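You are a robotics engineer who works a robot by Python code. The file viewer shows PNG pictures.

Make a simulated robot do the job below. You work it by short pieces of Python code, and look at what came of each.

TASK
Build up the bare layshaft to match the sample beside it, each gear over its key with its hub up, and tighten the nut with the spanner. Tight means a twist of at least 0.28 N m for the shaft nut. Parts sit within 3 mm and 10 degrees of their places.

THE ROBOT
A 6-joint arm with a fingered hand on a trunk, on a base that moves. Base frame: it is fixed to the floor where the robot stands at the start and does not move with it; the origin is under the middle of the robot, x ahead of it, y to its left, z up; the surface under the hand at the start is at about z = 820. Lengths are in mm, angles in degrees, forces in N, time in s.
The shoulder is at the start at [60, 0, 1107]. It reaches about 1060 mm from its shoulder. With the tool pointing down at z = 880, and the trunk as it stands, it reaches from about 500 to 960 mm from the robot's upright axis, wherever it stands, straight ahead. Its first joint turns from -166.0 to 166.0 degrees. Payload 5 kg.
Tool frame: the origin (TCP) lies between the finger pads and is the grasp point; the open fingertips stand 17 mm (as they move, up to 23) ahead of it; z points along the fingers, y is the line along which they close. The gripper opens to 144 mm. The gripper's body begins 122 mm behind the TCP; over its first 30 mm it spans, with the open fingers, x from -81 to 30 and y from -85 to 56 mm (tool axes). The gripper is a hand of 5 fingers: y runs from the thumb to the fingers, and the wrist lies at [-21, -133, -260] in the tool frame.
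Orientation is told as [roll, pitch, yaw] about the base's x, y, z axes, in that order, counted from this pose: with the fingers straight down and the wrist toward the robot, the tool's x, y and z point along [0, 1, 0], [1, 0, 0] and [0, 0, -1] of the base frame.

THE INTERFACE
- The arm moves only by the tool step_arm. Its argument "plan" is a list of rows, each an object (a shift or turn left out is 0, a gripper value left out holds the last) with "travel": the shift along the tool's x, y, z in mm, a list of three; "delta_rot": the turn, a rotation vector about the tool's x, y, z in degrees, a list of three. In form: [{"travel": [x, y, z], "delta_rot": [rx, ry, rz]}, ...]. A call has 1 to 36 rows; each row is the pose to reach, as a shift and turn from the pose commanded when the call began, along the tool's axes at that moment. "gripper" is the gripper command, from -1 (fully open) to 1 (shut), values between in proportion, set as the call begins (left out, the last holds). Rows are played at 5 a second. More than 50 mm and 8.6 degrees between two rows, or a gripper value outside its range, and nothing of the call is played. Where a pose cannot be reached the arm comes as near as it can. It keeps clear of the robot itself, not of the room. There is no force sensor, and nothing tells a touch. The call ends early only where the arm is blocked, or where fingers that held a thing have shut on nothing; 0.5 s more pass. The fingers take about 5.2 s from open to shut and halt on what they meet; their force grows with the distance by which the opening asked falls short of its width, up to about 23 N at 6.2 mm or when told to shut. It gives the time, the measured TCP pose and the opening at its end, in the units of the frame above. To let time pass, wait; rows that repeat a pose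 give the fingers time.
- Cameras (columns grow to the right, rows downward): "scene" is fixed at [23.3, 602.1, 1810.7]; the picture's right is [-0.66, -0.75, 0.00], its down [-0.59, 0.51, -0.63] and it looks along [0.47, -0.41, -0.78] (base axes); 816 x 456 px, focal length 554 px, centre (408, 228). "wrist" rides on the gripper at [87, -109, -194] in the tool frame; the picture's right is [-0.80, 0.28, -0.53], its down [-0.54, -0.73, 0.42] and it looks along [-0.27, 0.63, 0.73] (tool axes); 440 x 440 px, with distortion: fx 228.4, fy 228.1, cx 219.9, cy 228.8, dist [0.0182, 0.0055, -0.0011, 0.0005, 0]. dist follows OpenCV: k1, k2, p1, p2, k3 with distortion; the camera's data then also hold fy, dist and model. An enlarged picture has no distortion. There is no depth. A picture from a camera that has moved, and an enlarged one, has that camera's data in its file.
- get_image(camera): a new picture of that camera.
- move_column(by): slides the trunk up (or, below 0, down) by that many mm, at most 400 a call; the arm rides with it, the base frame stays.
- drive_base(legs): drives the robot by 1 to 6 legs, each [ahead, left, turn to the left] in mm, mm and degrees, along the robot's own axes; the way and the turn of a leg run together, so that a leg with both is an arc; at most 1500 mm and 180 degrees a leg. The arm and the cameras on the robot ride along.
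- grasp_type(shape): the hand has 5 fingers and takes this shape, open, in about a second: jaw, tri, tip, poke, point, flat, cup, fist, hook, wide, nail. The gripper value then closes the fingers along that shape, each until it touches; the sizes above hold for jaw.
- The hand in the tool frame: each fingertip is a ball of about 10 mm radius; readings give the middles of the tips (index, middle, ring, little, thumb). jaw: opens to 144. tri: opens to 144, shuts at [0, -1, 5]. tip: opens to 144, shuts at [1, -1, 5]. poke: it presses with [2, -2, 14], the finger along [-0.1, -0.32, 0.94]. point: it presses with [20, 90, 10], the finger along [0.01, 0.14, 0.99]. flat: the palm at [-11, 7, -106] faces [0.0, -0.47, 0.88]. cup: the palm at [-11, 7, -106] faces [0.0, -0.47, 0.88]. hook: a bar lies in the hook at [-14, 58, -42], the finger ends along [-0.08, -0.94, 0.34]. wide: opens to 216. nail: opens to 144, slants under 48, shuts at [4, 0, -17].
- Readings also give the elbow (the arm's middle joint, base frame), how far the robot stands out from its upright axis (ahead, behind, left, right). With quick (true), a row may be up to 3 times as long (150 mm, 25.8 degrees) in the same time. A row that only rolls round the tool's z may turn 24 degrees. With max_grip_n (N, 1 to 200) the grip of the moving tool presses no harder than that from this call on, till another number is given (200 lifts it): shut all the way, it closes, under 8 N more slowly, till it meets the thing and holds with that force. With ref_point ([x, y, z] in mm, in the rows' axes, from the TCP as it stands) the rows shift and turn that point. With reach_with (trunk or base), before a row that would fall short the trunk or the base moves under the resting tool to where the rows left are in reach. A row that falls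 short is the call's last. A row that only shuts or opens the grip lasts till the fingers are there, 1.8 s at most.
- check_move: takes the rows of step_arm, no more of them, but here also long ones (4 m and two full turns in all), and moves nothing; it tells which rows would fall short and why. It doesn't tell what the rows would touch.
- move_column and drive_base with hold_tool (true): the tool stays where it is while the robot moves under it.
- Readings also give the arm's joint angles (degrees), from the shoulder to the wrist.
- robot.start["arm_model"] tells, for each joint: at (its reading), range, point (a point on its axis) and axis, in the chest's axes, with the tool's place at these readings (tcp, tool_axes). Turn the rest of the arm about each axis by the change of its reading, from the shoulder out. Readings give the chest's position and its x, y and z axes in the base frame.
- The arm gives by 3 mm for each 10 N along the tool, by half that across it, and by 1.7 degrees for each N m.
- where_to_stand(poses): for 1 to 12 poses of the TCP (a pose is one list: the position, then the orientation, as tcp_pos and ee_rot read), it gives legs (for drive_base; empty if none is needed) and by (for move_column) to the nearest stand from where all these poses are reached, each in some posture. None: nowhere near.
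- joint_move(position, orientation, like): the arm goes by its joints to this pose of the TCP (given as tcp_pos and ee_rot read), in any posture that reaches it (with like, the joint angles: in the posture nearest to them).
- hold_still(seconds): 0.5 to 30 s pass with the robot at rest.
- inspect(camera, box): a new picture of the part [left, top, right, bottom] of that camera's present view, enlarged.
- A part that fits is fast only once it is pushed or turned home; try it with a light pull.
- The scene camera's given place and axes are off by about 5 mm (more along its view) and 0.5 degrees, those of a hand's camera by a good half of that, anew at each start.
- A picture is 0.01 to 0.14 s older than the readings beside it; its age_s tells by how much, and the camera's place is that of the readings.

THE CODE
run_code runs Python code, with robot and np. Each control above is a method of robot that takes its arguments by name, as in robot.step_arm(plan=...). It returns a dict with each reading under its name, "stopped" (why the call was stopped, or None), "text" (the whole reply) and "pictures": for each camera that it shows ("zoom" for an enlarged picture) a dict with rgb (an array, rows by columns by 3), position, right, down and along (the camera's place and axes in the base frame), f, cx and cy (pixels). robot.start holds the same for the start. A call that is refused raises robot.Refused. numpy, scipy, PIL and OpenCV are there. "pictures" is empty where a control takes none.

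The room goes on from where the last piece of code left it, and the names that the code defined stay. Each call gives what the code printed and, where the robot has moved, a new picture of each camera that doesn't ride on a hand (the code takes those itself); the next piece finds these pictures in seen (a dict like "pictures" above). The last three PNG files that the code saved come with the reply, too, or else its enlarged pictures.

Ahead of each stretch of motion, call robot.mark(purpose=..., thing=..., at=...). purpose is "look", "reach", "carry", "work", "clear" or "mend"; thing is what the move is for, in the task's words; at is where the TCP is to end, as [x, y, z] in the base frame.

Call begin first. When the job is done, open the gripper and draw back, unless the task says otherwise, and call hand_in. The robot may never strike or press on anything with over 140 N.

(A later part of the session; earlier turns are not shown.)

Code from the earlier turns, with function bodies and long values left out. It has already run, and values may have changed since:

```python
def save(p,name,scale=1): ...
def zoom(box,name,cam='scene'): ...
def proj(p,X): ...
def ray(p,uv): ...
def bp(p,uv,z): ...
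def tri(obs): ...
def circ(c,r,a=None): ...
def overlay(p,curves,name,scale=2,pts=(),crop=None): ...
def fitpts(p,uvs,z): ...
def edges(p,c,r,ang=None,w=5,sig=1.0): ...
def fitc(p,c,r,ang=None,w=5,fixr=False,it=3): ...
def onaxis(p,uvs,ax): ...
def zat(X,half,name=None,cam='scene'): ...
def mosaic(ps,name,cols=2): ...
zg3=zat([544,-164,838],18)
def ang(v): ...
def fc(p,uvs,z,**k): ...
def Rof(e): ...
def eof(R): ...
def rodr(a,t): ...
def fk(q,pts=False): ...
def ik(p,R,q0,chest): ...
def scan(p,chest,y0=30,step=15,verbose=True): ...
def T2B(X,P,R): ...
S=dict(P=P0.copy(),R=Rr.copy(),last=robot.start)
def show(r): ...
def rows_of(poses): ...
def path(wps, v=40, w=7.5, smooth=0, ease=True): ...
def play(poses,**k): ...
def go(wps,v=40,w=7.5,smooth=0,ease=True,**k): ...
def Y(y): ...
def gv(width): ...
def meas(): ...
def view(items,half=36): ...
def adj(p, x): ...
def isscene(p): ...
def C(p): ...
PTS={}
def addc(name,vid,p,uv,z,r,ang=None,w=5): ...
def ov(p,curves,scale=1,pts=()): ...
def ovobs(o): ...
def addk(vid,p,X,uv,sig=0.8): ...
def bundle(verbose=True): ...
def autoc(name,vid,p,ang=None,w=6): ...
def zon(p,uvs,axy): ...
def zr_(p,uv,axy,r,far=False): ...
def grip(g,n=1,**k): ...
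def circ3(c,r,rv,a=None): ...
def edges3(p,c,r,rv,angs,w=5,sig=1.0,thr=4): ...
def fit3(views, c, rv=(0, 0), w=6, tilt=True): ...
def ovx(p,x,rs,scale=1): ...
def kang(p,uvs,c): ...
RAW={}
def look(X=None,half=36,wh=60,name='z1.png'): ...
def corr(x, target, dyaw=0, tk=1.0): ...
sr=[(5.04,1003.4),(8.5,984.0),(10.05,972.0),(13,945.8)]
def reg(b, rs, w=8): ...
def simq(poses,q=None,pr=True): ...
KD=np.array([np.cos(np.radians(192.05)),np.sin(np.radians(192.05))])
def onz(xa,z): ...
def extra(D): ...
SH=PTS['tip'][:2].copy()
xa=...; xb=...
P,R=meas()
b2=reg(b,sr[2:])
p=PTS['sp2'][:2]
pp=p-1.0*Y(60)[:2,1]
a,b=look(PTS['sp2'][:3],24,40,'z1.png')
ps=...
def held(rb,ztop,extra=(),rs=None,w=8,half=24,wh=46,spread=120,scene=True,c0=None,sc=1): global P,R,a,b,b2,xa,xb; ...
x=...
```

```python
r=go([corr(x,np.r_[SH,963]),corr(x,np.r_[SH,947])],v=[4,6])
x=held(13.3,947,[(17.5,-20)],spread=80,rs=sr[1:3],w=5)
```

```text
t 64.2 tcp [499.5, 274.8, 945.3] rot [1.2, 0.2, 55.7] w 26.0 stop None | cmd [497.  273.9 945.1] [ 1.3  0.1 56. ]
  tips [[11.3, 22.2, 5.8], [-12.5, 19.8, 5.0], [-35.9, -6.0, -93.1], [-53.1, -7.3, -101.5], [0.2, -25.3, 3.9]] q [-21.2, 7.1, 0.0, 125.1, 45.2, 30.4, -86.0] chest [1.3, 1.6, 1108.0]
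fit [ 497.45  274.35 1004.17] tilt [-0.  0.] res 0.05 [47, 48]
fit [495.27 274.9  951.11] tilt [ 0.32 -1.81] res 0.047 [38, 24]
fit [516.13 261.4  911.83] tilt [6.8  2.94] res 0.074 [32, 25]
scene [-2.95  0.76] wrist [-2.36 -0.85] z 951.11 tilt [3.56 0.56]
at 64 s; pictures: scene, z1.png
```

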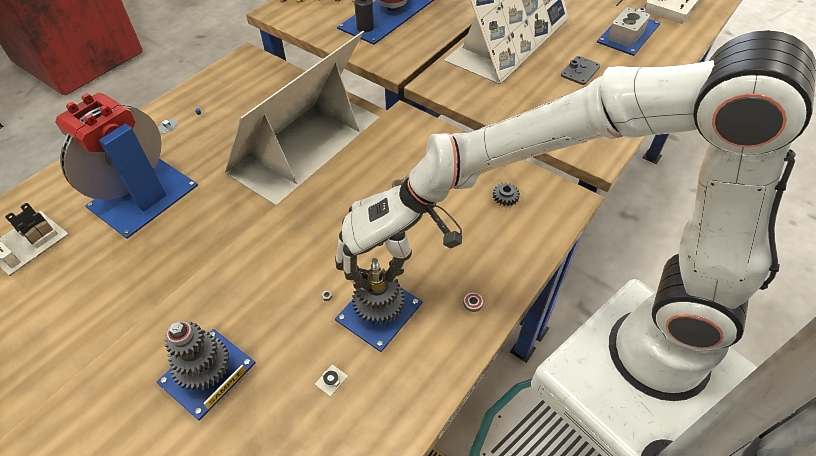

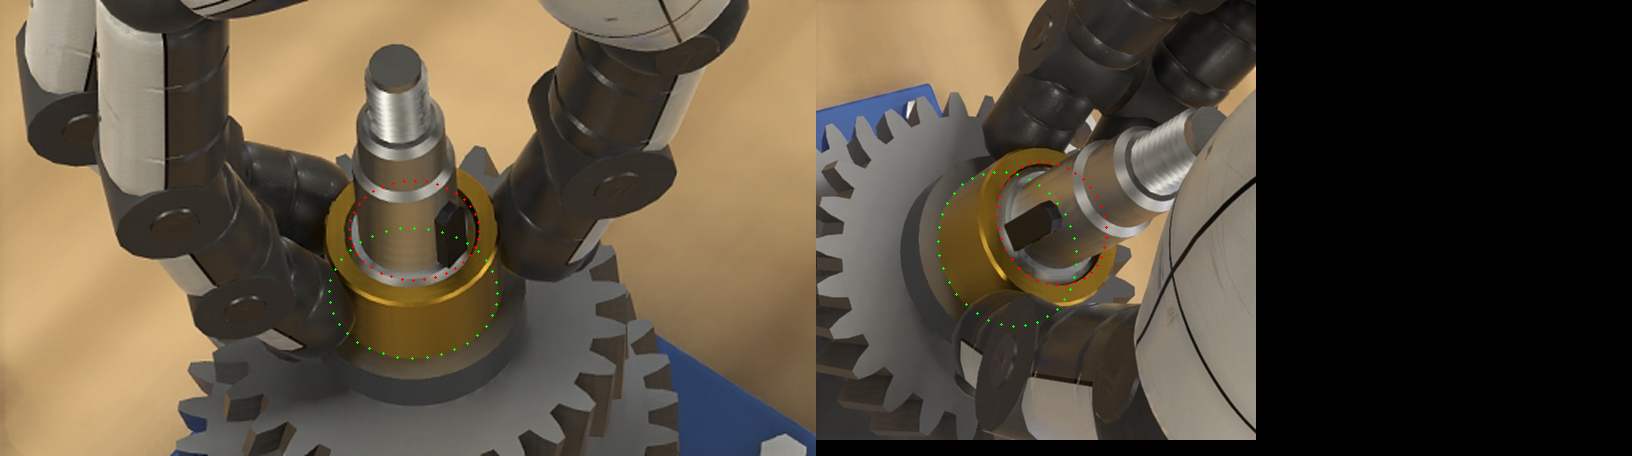

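```python
robot.mark(purpose='clear',thing='narrow spacer',at=[float(SH[0]),float(SH[1]),1040])
r=grip(gv(42))
p=PTS['g3'][:2]
print('keyway',kang(C(zg3),[(404,154),(444,160)],PTS['g3']))
for yw in (85,92,98):
    ps=path([(np.r_[S['P'][:2],1050],Y(58)),(np.r_[p+[-8,90],1010],Y(yw-5)),(np.r_[p,920],Y(yw)),(np.r_[p,868],Y(yw)),(np.r_[p,836],Y(yw))],v=[35,45,42,28,14],smooth=1.6);Q=simq(ps)
```

```text
t 65.6 tcp [497.4, 274.1, 944.2] rot [1.1, 0.4, 55.8] w 44.9 stop None | cmd [497.  273.9 945.1] [ 1.3  0.1 56. ]
  tips [[12.3, 32.5, 4.9], [-11.1, 32.0, 4.5], [-35.9, -9.8, -79.8], [-52.6, -10.5, -89.1], [0.1, -32.2, 3.5]] q [-21.2, 7.2, 0.0, 125.1, 45.1, 30.4, -85.9] chest [1.3, 1.5, 1107.9]
keyway 305.4619842578293
n 20 err 0.0 maxstep [ 7.  5.  0.  4.  7.  6. 11.] min [ -21.   -2.    0.   96.    9.   30. -159.] max [ 31.  39.   0. 125.  45.  89. -76.] end [  31.   39.    0.   96.   13.   80. -159.]
n 20 err 0.0 maxstep [ 7.  5.  0.  5.  7.  7. 12.] min [ -21.   -2.    0.   93.    4.   30. -164.] max [ 30.  40.   0. 125.  45.  93. -76.] end [  30.   40.    0.   93.    8.   84. -164.]
n 20 err 0.0 maxstep [ 7.  5.  0.  5.  7.  7. 13.] min [ -21.   -1.    0.   91.    0.   30. -168.] max [ 29.  42.   0. 125.  45.  97. -76.] end [  29.   42.    0.   91.    4.   88. -168.]
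at 66 s; pictures: scene
```

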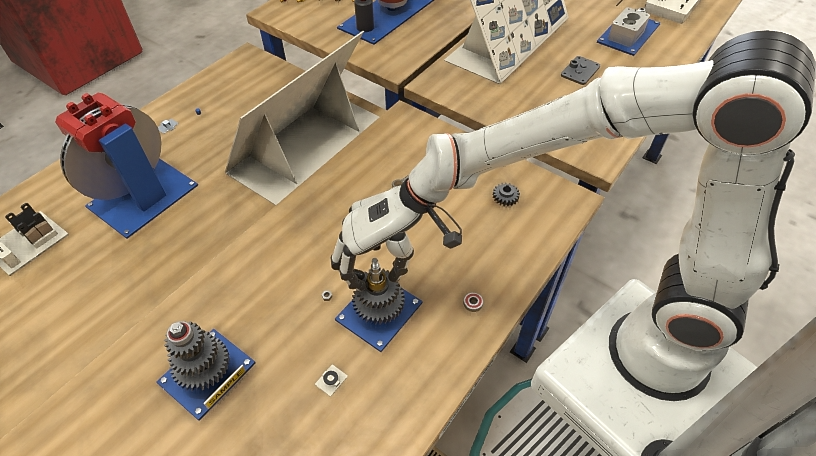

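```python
yw=90
robot.mark(purpose='reach',thing='small gear',at=[float(p[0]),float(p[1]),836])
pp=p-[0.5,0.8]
ps=path([(np.r_[S['P'][:2],1052],Y(58)),(np.r_[pp+[-8,90],1010],Y(yw-5)),(np.r_[pp,920],Y(yw)),(np.r_[pp,868],Y(yw)),(np.r_[pp,836.3],Y(yw))],v=[35,45,42,28,14],smooth=1.6)
r=play(ps,gripper=gv(84))
P,R=meas()
V5=view(dict(g3=PTS['g3'][:3],tip=PTS['tip'][:3]))
autoc('g3',5,V5['g3'],w=12); bundle(False); print(PTS['g3'],R.T@(PTS['g3'][:3]-P),PTS['tip'])
zz=C(zat(np.r_[SH-[0,9],945],24))
mosaic([ovx(zz,np.r_[SH,947,0,0],[(13.3,0),(17.5,-20)]),ov(C(V5['g3']),[circ(PTS['g3'][:3],10.35,np.arange(0,360,10))])],'z1.png')
```

```text
t 70.1 tcp [540.3, -156.5, 836.9] rot [0.1, -0.1, 89.7] w 82.1 stop None | cmd [ 540.1 -155.2  836.3] [ 0.  0. 90.]
  tips [[12.7, 51.1, 4.9], [-11.9, 50.4, 5.1], [-35.9, -10.2, -78.3], [-51.8, -12.1, -87.9], [-1.5, -52.9, 4.2]] q [30.0, 39.6, 0.0, 94.4, 9.8, 83.1, -162.3] chest [1.3, 0.7, 1106.2]
g3 5 [ 543.28 -150.71  844.79] 10.36 0.023 65
cost 18.9 {'s': array([-5.15,  0.84, -9.01, -0.17, -0.05,  0.33]), 'w': array([-1.49, -0.08, -3.33,  0.01, -0.28,  0.26])} [1.36 1.35 1.05 0.07 0.07 0.05 0.41 0.62 0.54 0.08 0.06 0.06]
[ 540.04 -153.89  845.71   10.35] [ 0.29  2.63 -8.8 ] [ 497.46  275.78 1003.38    5.04]
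at 70 s; pictures: scene, z1.png
```

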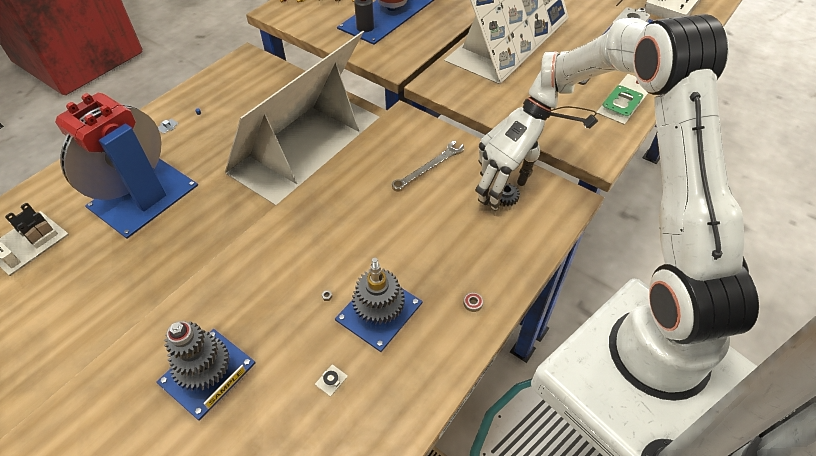

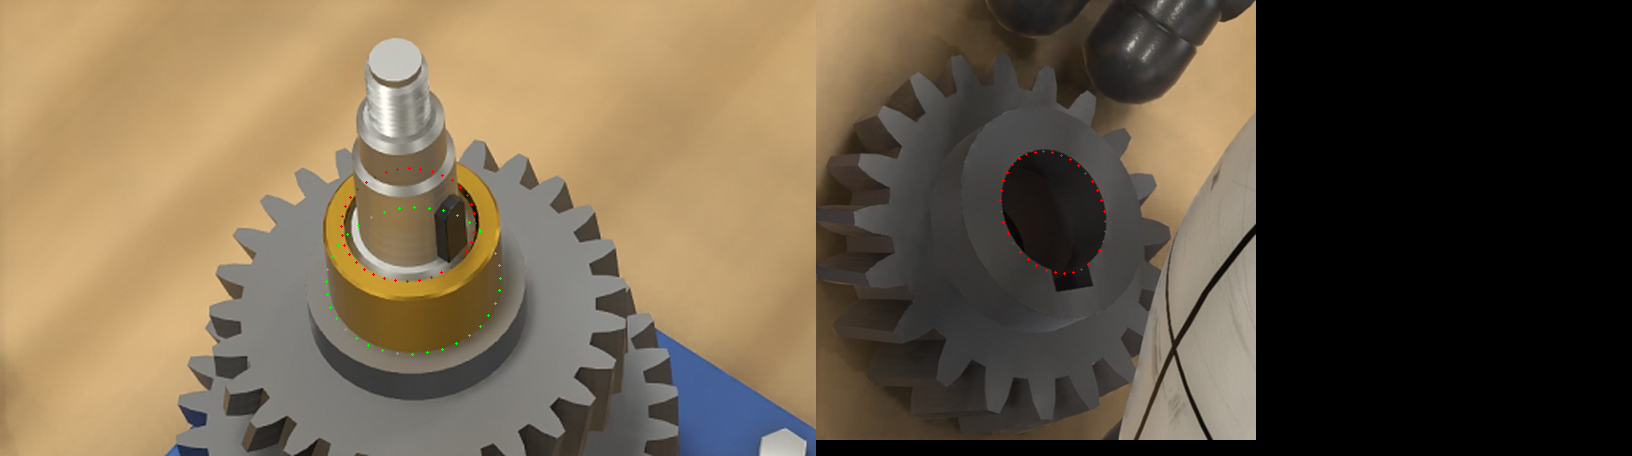

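```python
SH=PTS['tip'][:2].copy()
r=grip(1,max_grip_n=20)
P,R=meas(); a,b=look(P,24,40,None)
xb=fit3([(b,10.35,0,None)],PTS['g3'][:3],w=12,tilt=False); off=R.T@(xb[:3]-P); print(off)
if 48<r['grip_width']<62 and np.abs(off[:2]).max()<3:
    robot.mark(purpose='carry',thing='small gear',at=[float(SH[0]),float(SH[1]),964])
    Rp=Y(90-113.4); tg=np.r_[SH,993+26]-Rp@off
    ps=path([(np.r_[S['P'][:2],870],Y(89)),([535,-60,1010],Y(60)),(np.r_[tg[:2]-[0,60],1050],Y(-12)),(np.r_[tg[:2],1048],Rp),(tg,Rp)],v=[20,42,42,30,12],w=8.2,smooth=1.6);simq(ps)
    r=play(ps)
    P,R=meas(); a,b=look(np.r_[SH,985],36,56,None)
    mosaic([ov(q,[circ(np.r_[SH,z],r_,np.arange(0,360,10)) for r_,z in [(5.04,1003.4),(22,927),(17.5,946.5)]],2) for q in (a,b)],'z1.png',1)
```

```text
t 72.8 tcp [540.3, -156.8, 837.2] rot [0.1, 0.0, 89.7] w 57.1 stop None | cmd [ 540.1 -155.2  836.3] [ 0.  0. 90.]
  tips [[12.2, 39.5, 4.6], [-12.8, 40.2, 4.6], [-35.1, -10.6, -86.0], [-51.6, -10.1, -95.2], [-0.4, -36.5, 4.2]] q [30.0, 39.5, 0.0, 94.4, 9.8, 83.1, -162.2] chest [1.2, 0.7, 1106.1]
fit [ 540.28 -152.99  845.16] tilt [ 0. -0.] res 0.045 [80]
[ 0.05  3.81 -7.96]
at 73 s; pictures: scene, 190_zoom.png, 192_zoom.png
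```

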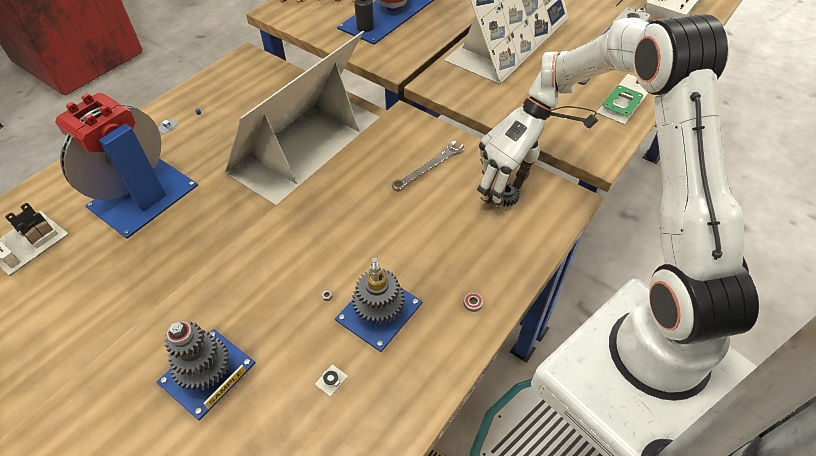

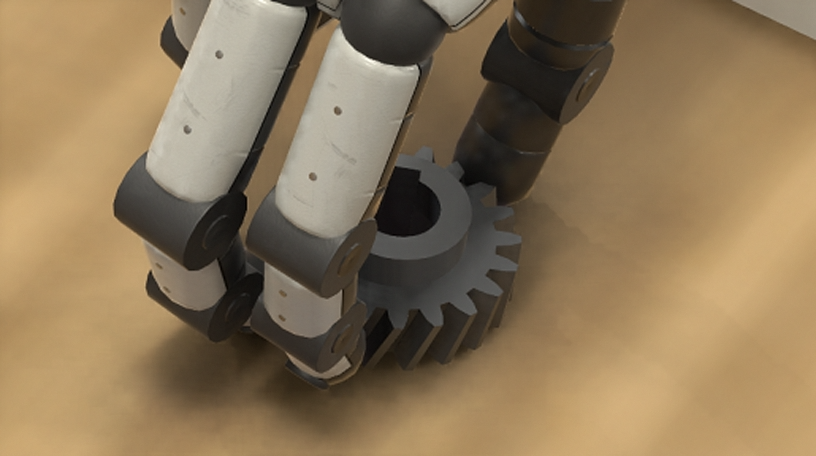

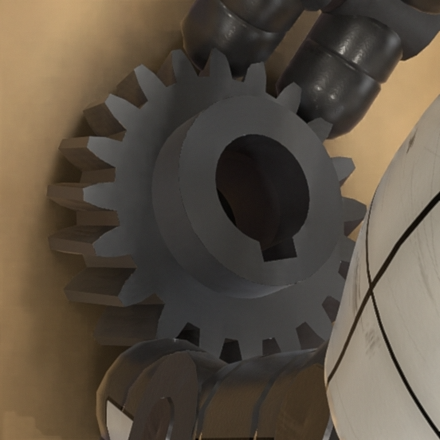

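```python
print('keyway',kang(b,[(264,261),(296,257)],xb))
robot.mark(purpose='carry',thing='small gear',at=[float(SH[0]),float(SH[1]),964])
off=np.array([0,2.5,-8.]);Rp=Y(90-113.4); tg=np.r_[SH,1010+26]-Rp@off
ps=path([(np.r_[S['P'][:2],870],Y(89)),([535,-60,1000],Y(62)),(np.r_[tg[:2]-[0,60],1050],Y(-12)),(np.r_[tg[:2],1046],Rp),(tg,Rp)],v=[20,42,42,30,12],w=8.2,smooth=1.6);simq(ps)
r=play(ps)
P,R=meas(); a,b=look(np.r_[SH,985],36,60,None)
xb=fit3([(b,10.35,0,None)],np.r_[SH,1036],w=12);print(R.T@(xb[:3]-P))
mosaic([ov(q,[circ3(xb[:3],10.35,[xb[3],xb[4],0],np.arange(0,360,10))]+[circ(np.r_[SH,z],r_,np.arange(0,360,10)) for r_,z in [(5.04,1003.4),(22,927),(17.5,946.5),(10.05,972)]],2) for q in (a,b)],'z1.png',1)
```

```text
keyway 304.16746414252526
n 20 err 0.0 maxstep [ 8.  7.  0.  5. 24. 10. 35.] min [ -46.  -14.    0.   94.  -61.   28. -162.] max [ 30.  40.   0. 133.  32.  85.  76.] end [-46.   3.   0. 117. -61.  64.  76.]
t 77.5 tcp [496.5, 275.5, 1026.9] rot [0.0, -0.2, -23.3] w 55.7 stop None | cmd [ 495.2  276.8 1028. ] [  0.    0.  -23.4]
  tips [[12.5, 40.1, 4.6], [-12.8, 40.2, 4.6], [-36.4, -7.3, -93.0], [-52.5, -6.8, -100.1], [-1.3, -35.8, 4.7]] q [-45.5, 2.9, 0.0, 116.9, -61.3, 63.3, 76.5] chest [1.1, 1.5, 1106.7]
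fit [ 498.28  274.6  1034.45] tilt [-0.33 -0.63] res 0.052 [84]
[-0.12  2.02 -7.55]
at 78 s; pictures: scene, z1.png
```

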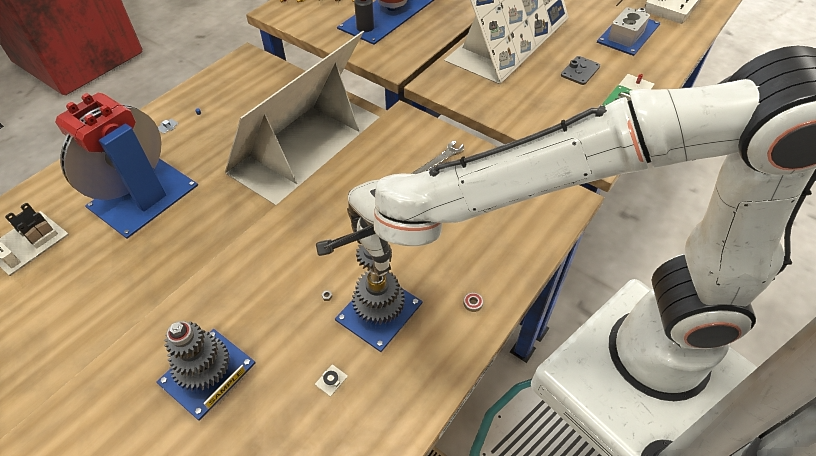

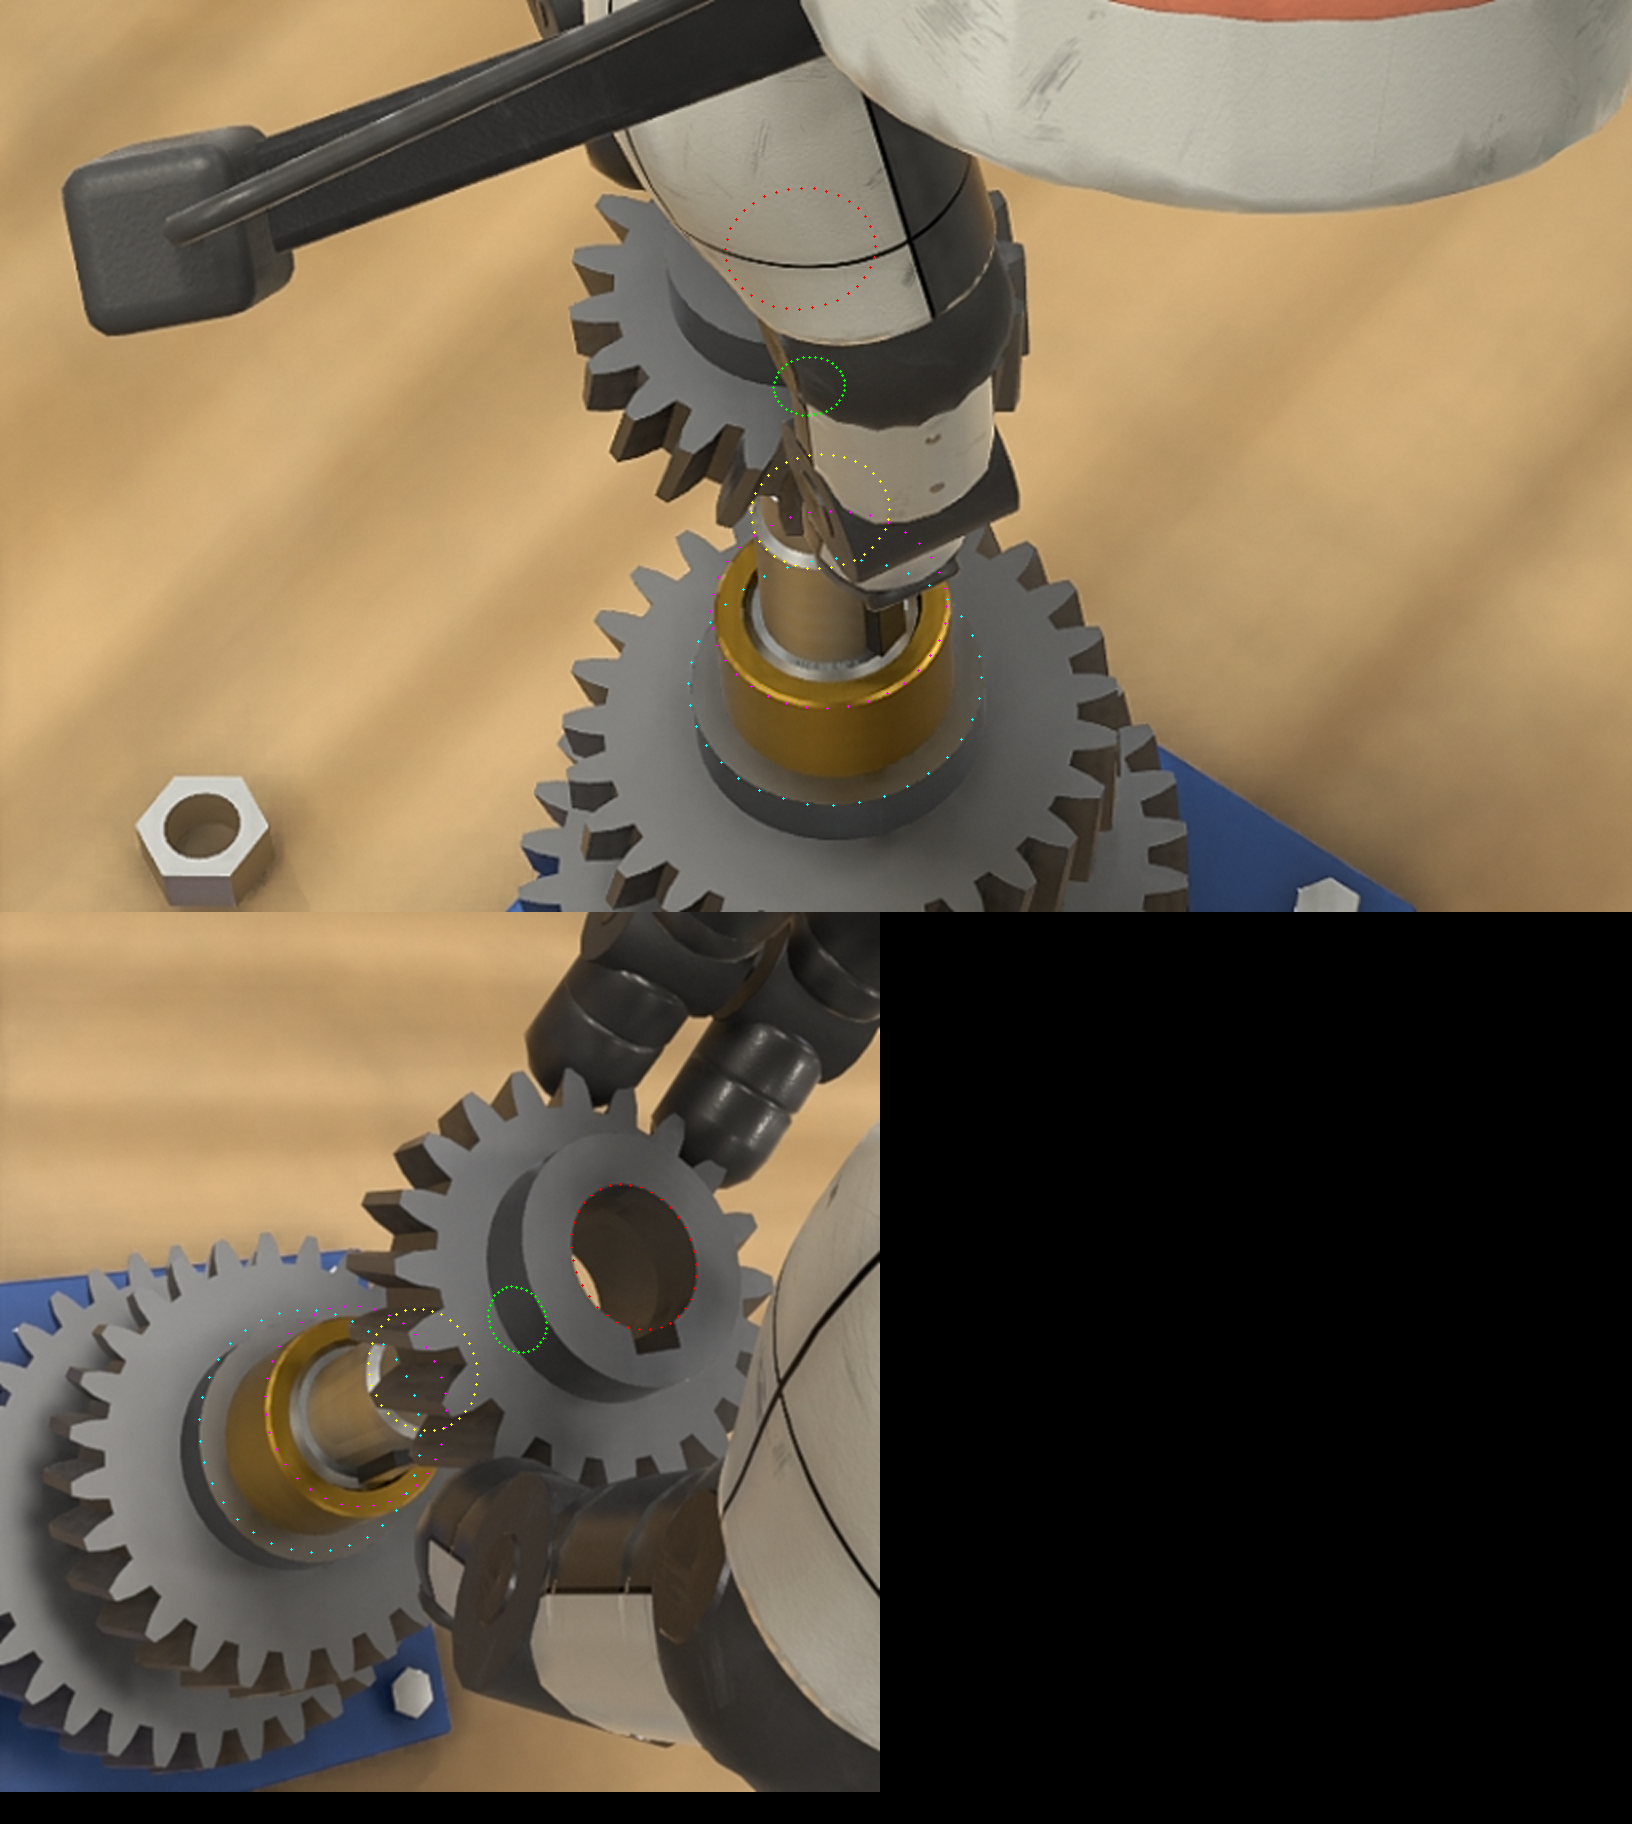

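```python
b2=reg(b,[(22,927)],w=6)
xb=fit3([(b2,10.35,0,None),(b2,18,0,np.arange(50,190,4))],xb[:3]+(b2['position']-b['position']),w=4)
kb=kang(b2,[(318,222),(340,218.5)],xb);print(kb,xb[:2]-SH)
r=go([corr(xb,np.r_[SH,1000+26],192.05-kb,0.5),corr(xb,np.r_[SH,977+26],192.05-kb,0.5)],v=[5,8])
x=held(10.35,1003,[(18,0)],rs=sr[:1],scene=False,spread=178,sc=2,wh=40)
```

```text
fit [ 495.8   275.69 1003.37] tilt [-0. -0.] res 0.078 [39]
fit [ 500.    274.56 1034.29] tilt [-0.65 -0.66] res 0.065 [84, 34]
191.41458357097437 [ 2.54 -1.22]
t 79.0 tcp [493.8, 278.0, 997.1] rot [0.0, 0.4, -22.7] w 55.7 stop None | cmd [492.6 278.  996.8] [  0.2   0.4 -22.8]
  tips [[12.5, 40.1, 4.6], [-12.8, 40.2, 4.6], [-36.4, -7.3, -93.0], [-52.5, -6.8, -100.1], [-1.3, -35.8, 4.7]] q [-45.5, 5.2, 0.0, 118.9, -61.6, 59.3, 80.7] chest [1.2, 1.5, 1106.7]
fit [ 489.34  290.17 1024.81] tilt [-0. -0.] res 0.106 [71]
fit [ 495.57  277.84 1006.46] tilt [ 8.57 -0.38] res 0.093 [60, 15]
scene [-1.88  2.06] wrist [-1.88  2.06] z 1006.46 tilt [ 8.57 -0.38]
at 79 s; pictures: scene, z1.png
```

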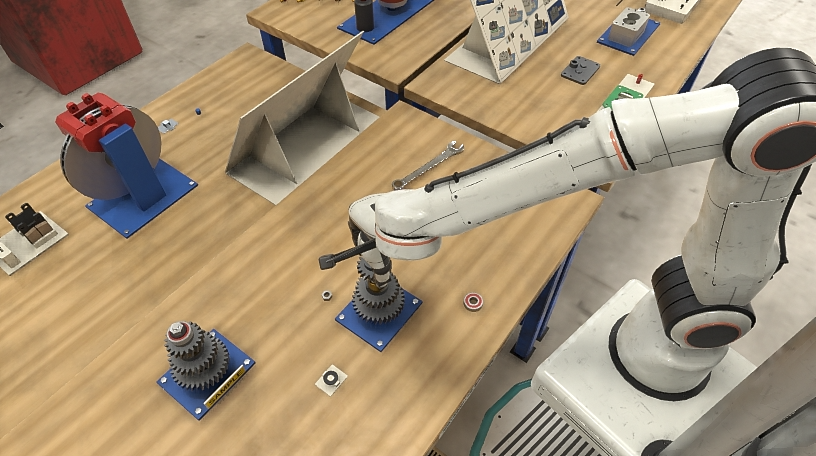

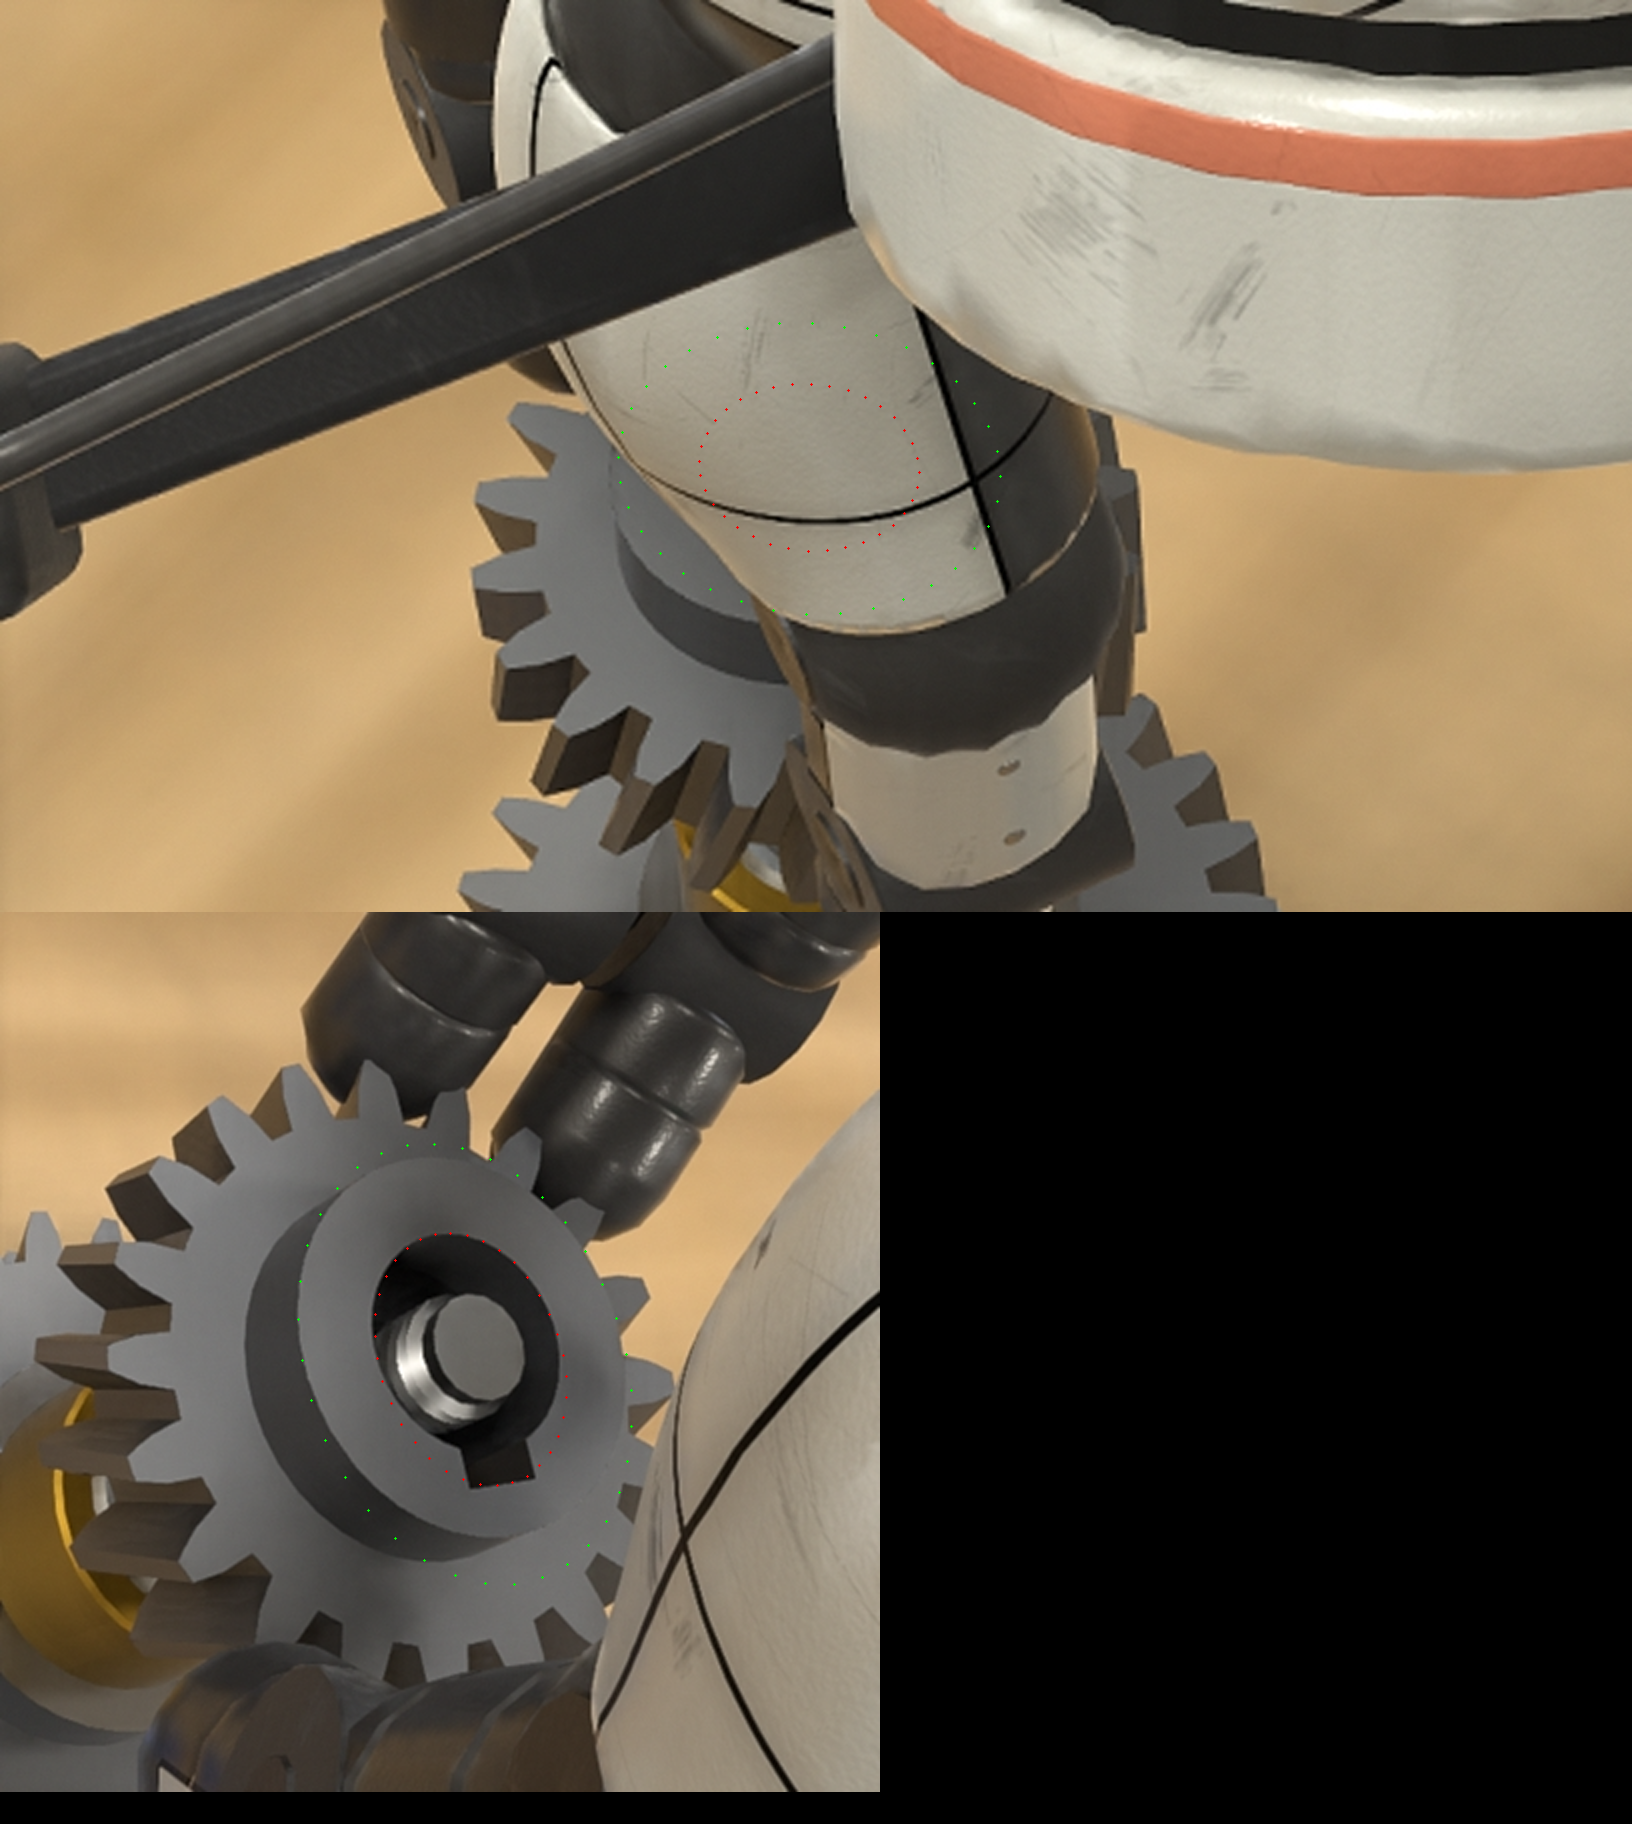

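```python
addc('tip',6,RAW['b'],(239.5,218),1003.4,5.04,w=3); bundle(); SH=PTS['tip'][:2].copy(); ZT=PTS['tip'][2]
def regtip(b,uv):
    t=fit3([(b,5.04,0,None)],bp(b,uv,1003.4),w=3,tilt=False); c=bp(b,proj(b,t[:3])[0],1003.4)
    q=dict(b);q['position']=b['position']-((t[:3]+c)/2-np.r_[SH,1003.4]);return q
b=C(RAW['b']);a=C(RAW['a']);b2=regtip(b,(239.5,218))
xb=fit3([(b2,10.35,0,None),(b2,18,0,np.arange(50,190,4))],bp(b2,(233,215.5),1003.5),w=4)
kb=kang(b2,[(235,289),(268,283)],xb);print(kb,xb[:2]-SH)
mosaic([ovx(q,xb,[(10.35,0),(18,0),(32,-10)],1) for q in (a,b2)],'z1.png')
```

```text
tip 6 [ 498.49  271.62 1003.4 ] 5.02 0.028 72
  res tip* s 0.55
  res tip* s 0.97
  res tip* k 0.39
  res tip* k 2.55
  res tip* s 1.73
  res tip* s 0.74
cost 19.5 {'s': array([-4.82,  0.52, -8.83, -0.19, -0.06,  0.32]), 'w': array([-1.58, -0.1 , -3.49,  0.  , -0.28,  0.26])} [1.31 1.31 1.03 0.07 0.06 0.04 0.4  0.54 0.5  0.08 0.06 0.06]
g1 [692.68 236.21 847.98  16.32] [0.36 0.34 0.67]
g3 [ 539.96 -153.95  845.75   10.35] [0.42 0.37 0.63]
g2 [363.47 229.05 845.87  13.35] [0.32 0.37 0.68]
ring [735.23  19.46 832.28  10.67] [0.47 0.37 0.76]
nut [596.65 335.07 829.53   6.25] [0.35 0.37 0.68]
sp2 [632.2  460.77 840.02  13.27] [0.44 0.46 0.7 ]
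wash [442.44 438.02 833.64   6.55] [0.41 0.44 0.72]
tip [ 497.31  275.6  1003.55    5.04] [0.29 0.31 0.59]
collar [497.33 275.58 859.18  20.85] [0.29 0.31 0.64]
sp1 [520.71 442.25 833.87  16.3 ] [0.41 0.44 0.7 ]
brg [383.06 117.73 831.58   8.84] [0.34 0.4  0.79]
h1 [498.2  275.66 997.49  16.41] [0.45 0.34 0.77]
{0: array([-0.14,  0.  ,  0.16, -0.05, -0.  ,  0.  ]), 1: array([ 0.06, -0.01, -0.17,  0.04,  0.02,  0.06]), 2: array([-0.06, -0.17, -0.03,  0.05, -0.08, -0.04]), 3: array([-0.02,  0.14, -0.01, -0.03, -0.01,  0.  ]), 4: array([ 0.17, -0.04,  0.  ,  0.01,  0.04, -0.  ]), 5: array([-0.07,  0.13, -0.01, -0.03, -0.02,  0.  ]), 6: array([-0.16,  0.02, -0.  , -0.  , -0.03,  0.01])}
fit [ 497.38  275.2  1003.58] tilt [ 0. -0.] res 0.046 [90]
fit [ 497.34  277.53 1004.31] tilt [-0.04  0.11] res 0.048 [83, 35]
193.1809551982175 [0.02 1.93]
at 79 s; pictures: z1.png
```

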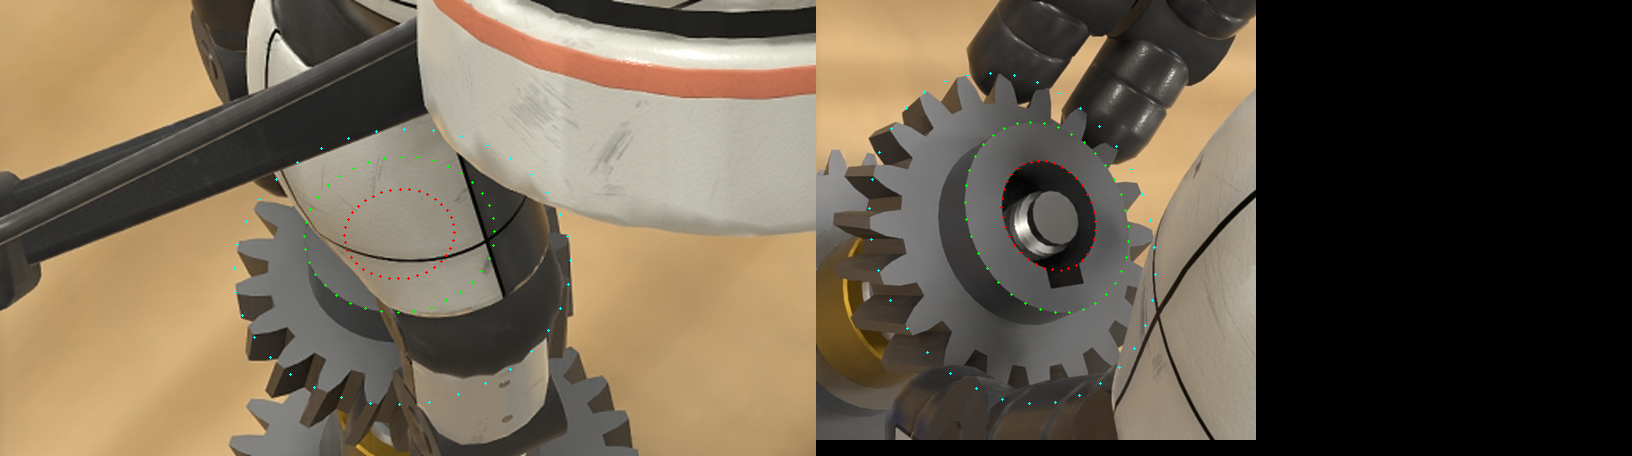

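```python
x=xb.copy();x[1]-=0.3;x[2]-=0.3
r=go([corr(x,np.r_[SH,975.5+26],-0.8),corr(x,np.r_[SH,966+26],-0.8),corr(x,np.r_[SH,947+26],-0.8)],v=[2,4,5])
P,R=meas(); a,b=look(np.r_[SH,980],24,44,None); b2=reg(b,sr[:2],w=6)
xb=fit3([(b2,18,0,np.arange(40,200,4))],np.r_[SH,973],w=6,tilt=False)
mosaic([ovx(q,np.r_[SH,973,0,0],[(10.35,0),(18,0),(32,-10)],1) for q in (a,b2)],'z1.png')
```

```text
t 81.3 tcp [492.3, 277.5, 965.6] rot [0.3, 0.3, -23.9] w 55.6 stop None | cmd [492.6 276.4 965.7] [  0.3   0.3 -23.6]
  tips [[12.5, 40.1, 4.6], [-12.8, 40.2, 4.6], [-36.4, -7.3, -93.0], [-52.5, -6.8, -100.1], [-1.3, -35.8, 4.7]] q [-45.5, 7.7, 0.0, 120.8, -63.5, 56.0, 87.0] chest [1.1, 1.5, 1106.7]
fit [ 496.67  275.45 1003.22] tilt [0. 0.] res 0.052 [82, 48]
fit [497.17 275.12 973.01] tilt [-0.  0.] res 0.054 [39]
at 81 s; pictures: scene, z1.png
```

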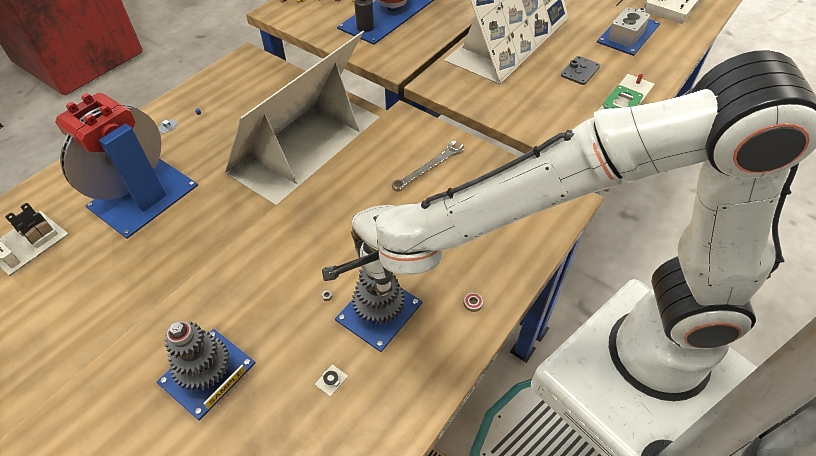

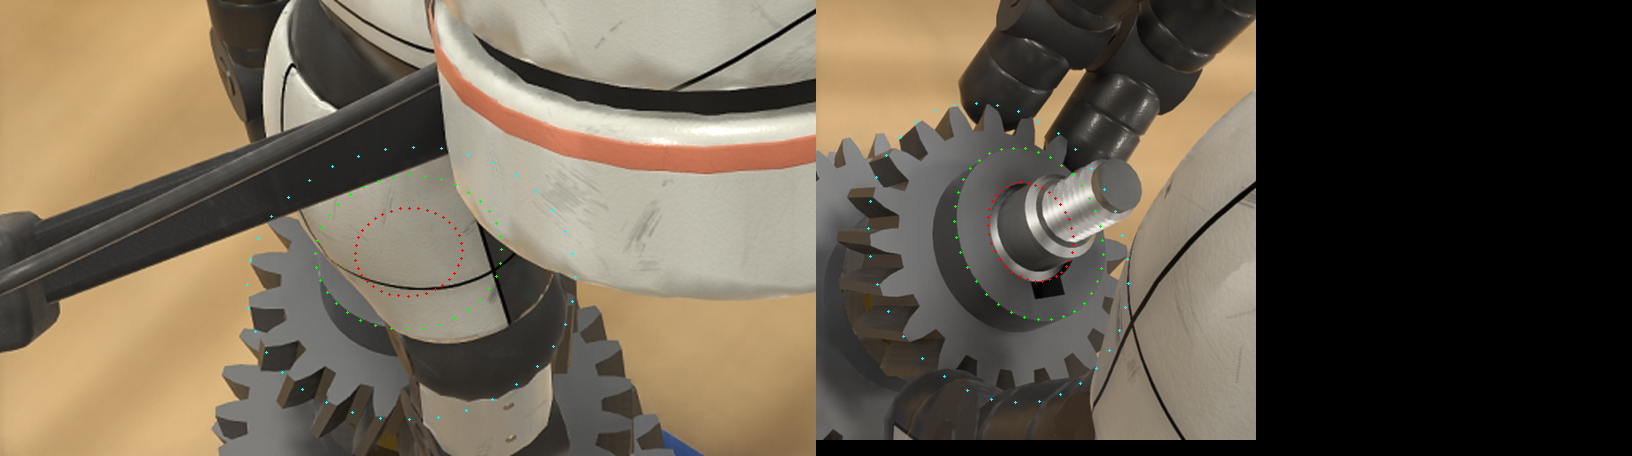

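```python
robot.mark(purpose='clear',thing='small gear',at=[float(SH[0]),float(SH[1]),1040])
r=grip(gv(72))
p=PTS['brg'][:2]; pp=p-[1.0,1.0]
ps=path([(np.r_[S['P'][:2],1000],Y(-18)),(np.r_[SH-[5,10],1055],Y(10)),(np.r_[pp+[55,70],1040],Y(56)),(np.r_[pp+[5,5],960],Y(84)),(np.r_[pp,880],Y(88)),(np.r_[pp,852],Y(88))],v=[25,35,42,42,35,16],w=8.2,smooth=1.6);Q=simq(ps)
c=robot.check_move(plan=rows_of(ps+[(np.r_[pp,835],Y(88))]));print(c['text'][:300])
if 'every row' in c['text']:
    robot.mark(purpose='reach',thing='bearing',at=[float(p[0]),float(p[1]),835])
    r=play(ps,gripper=gv(58))
    P,R=meas(); a,b=look(PTS['brg'][:3],24,40,None)
    xb=fit3([(b,8.84,0,None)],PTS['brg'][:3],w=6,tilt=False); print(R.T@(xb[:3]-P),R.T@(PTS['brg'][:3]-P))
    tp=T2B(S['last']['fingertips'],P,R)
    mosaic([ov(q,[circ(PTS['brg'][:3],8.84,np.arange(0,360,15))],pts=tp) for q in (a,b)],'z1.png',2)
```

```text
t 82.8 tcp [492.2, 277.9, 965.7] rot [0.2, 0.3, -23.8] w 71.7 stop None | cmd [492.6 276.4 965.7] [  0.3   0.3 -23.6]
  tips [[12.9, 46.5, 6.5], [-13.1, 45.4, 6.2], [-35.4, -11.0, -81.8], [-52.2, -11.5, -90.1], [-0.4, -46.7, 3.8]] q [-45.6, 7.8, 0.0, 120.8, -63.5, 56.1, 87.0] chest [1.0, 1.4, 1106.7]
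n 20 err 0.0 maxstep [ 5.  5.  0.  3. 17.  7. 25.] min [ -46.  -16.    0.  121.  -64.   30. -151.] max [  3.  10.   0. 140.  41.  64.  87.] end [   3.   10.    0.  140.   41.   54. -151.]
every row is in reach
fingertips at the last pose, as now bent (base frame): [[371.0, 164.0, 829.0], [397.0, 163.0, 829.0], [417.0, 106.0, 917.0], [434.0, 104.0, 924.0], [381.0, 70.0, 831.0]]
t 87.2 tcp [383.8, 117.4, 851.0] rot [0.4, 0.1, 87.9] w 57.6 stop None | cmd [382.1 116.7 852. ] [ 0.  0. 88.]
  tips [[12.4, 39.5, 6.8], [-13.7, 39.7, 7.2], [-34.6, -10.3, -78.7], [-51.9, -10.7, -87.0], [0.3, -40.5, 3.5]] q [2.9, 10.4, 0.0, 139.7, 41.3, 54.4, -150.5] chest [0.5, 0.6, 1106.0]
fit [384.42 117.72 830.75] tilt [-0.  0.] res 0.002 [90]
[-0.75  0.38 20.25] [ 0.61  0.34 19.42]
at 87 s; pictures: scene, z1.png
```

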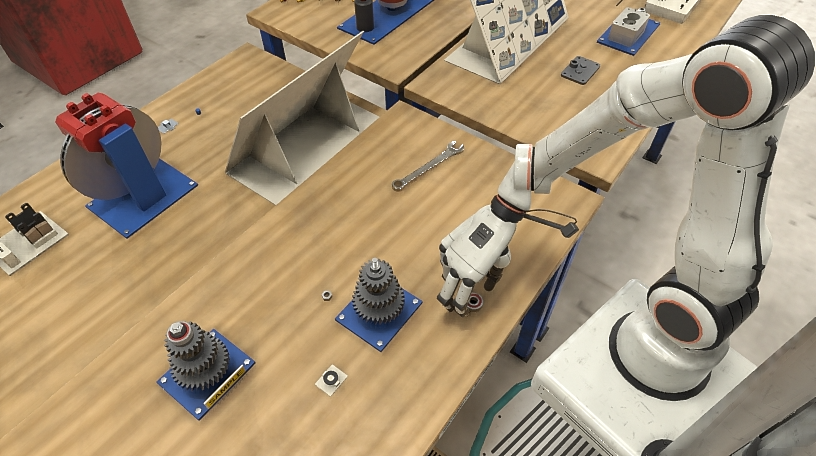

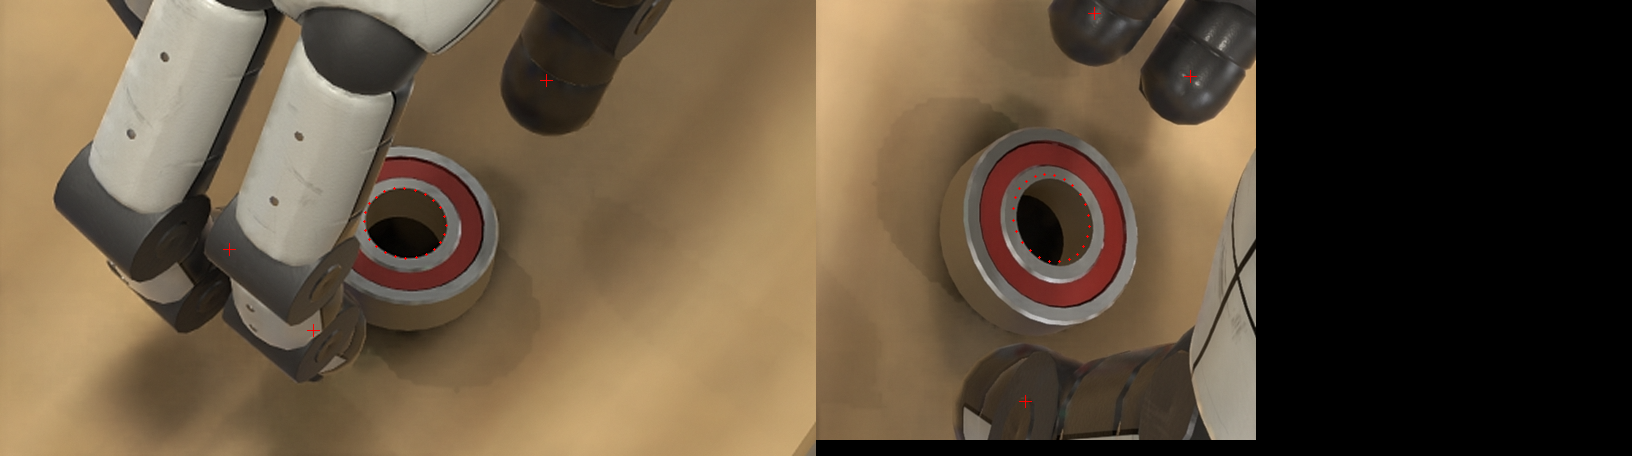

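```python
r=go([(np.r_[pp+[0,-0.3],835.3],Y(88))],v=10)
r=grip(1,max_grip_n=12)
P,R=meas(); a,b=look(PTS['brg'][:3],24,40,'z2.png')
xb=fit3([(b,8.84,0,None)],PTS['brg'][:3],w=7); off=R.T@(xb[:3]-P);print(off)
if 28<r['grip_width']<38 and np.abs(xb[3:]).max()<4:
    robot.mark(purpose='carry',thing='bearing',at=[float(SH[0]),float(SH[1]),989])
    ps=path([(np.r_[S['P'][:2],865],Y(88)),(np.r_[p+[50,70],1030],Y(72)),(np.r_[SH,1046],Y(58)),(np.r_[SH,1026],Y(58))],v=[16,40,36,12],smooth=1.6);simq(ps)
    r=play(ps)
    P,R=meas(); a,b=look(np.r_[SH,1005],24,44,None); b2=reg(b,[(18,973)],w=8)
    xb=fit3([(b2,8.84,0,None)],P+R@off+b2['position']-b['position'],w=7);xa=fit3([(a,8.84,0,None)],xb[:3],w=6);print(onz(xa,xb[2])[:2]-SH,xb[:2]-SH)
    mosaic([ovx(a,xa,[(8.84,0),(20,-11.5)]),ovx(b2,xb,[(8.84,0),(20,-11.5)])],'z1.png')
```

```text
t 88.1 tcp [383.5, 115.9, 836.9] rot [0.2, 0.1, 87.7] w 58.1 stop None | cmd [382.1 116.4 835.3] [ 0.  0. 88.]
  tips [[12.4, 39.5, 6.8], [-13.7, 39.7, 7.2], [-34.6, -10.3, -78.7], [-51.9, -10.7, -87.0], [0.3, -40.5, 3.5]] q [3.0, 12.7, 0.0, 139.7, 43.6, 52.9, -152.9] chest [0.2, 0.5, 1106.3]
t 90.2 tcp [382.9, 114.4, 836.8] rot [0.4, 0.4, 87.8] w 31.6 stop None | cmd [382.1 116.4 835.3] [ 0.  0. 88.]
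  tips [[13.1, 22.7, 5.0], [-11.8, 22.3, 5.6], [-35.4, -9.7, -85.0], [-50.9, -10.5, -94.2], [-0.2, -29.2, 4.0]] q [2.9, 12.6, 0.0, 139.7, 43.4, 52.6, -152.4] chest [0.2, 0.4, 1106.0]
fit [376.52 109.85 844.93] tilt [-17.33  -6.07] res 0.066 [48]
[ 6.25 -4.85 -8.05]
at 90 s; pictures: scene, z2.png
```

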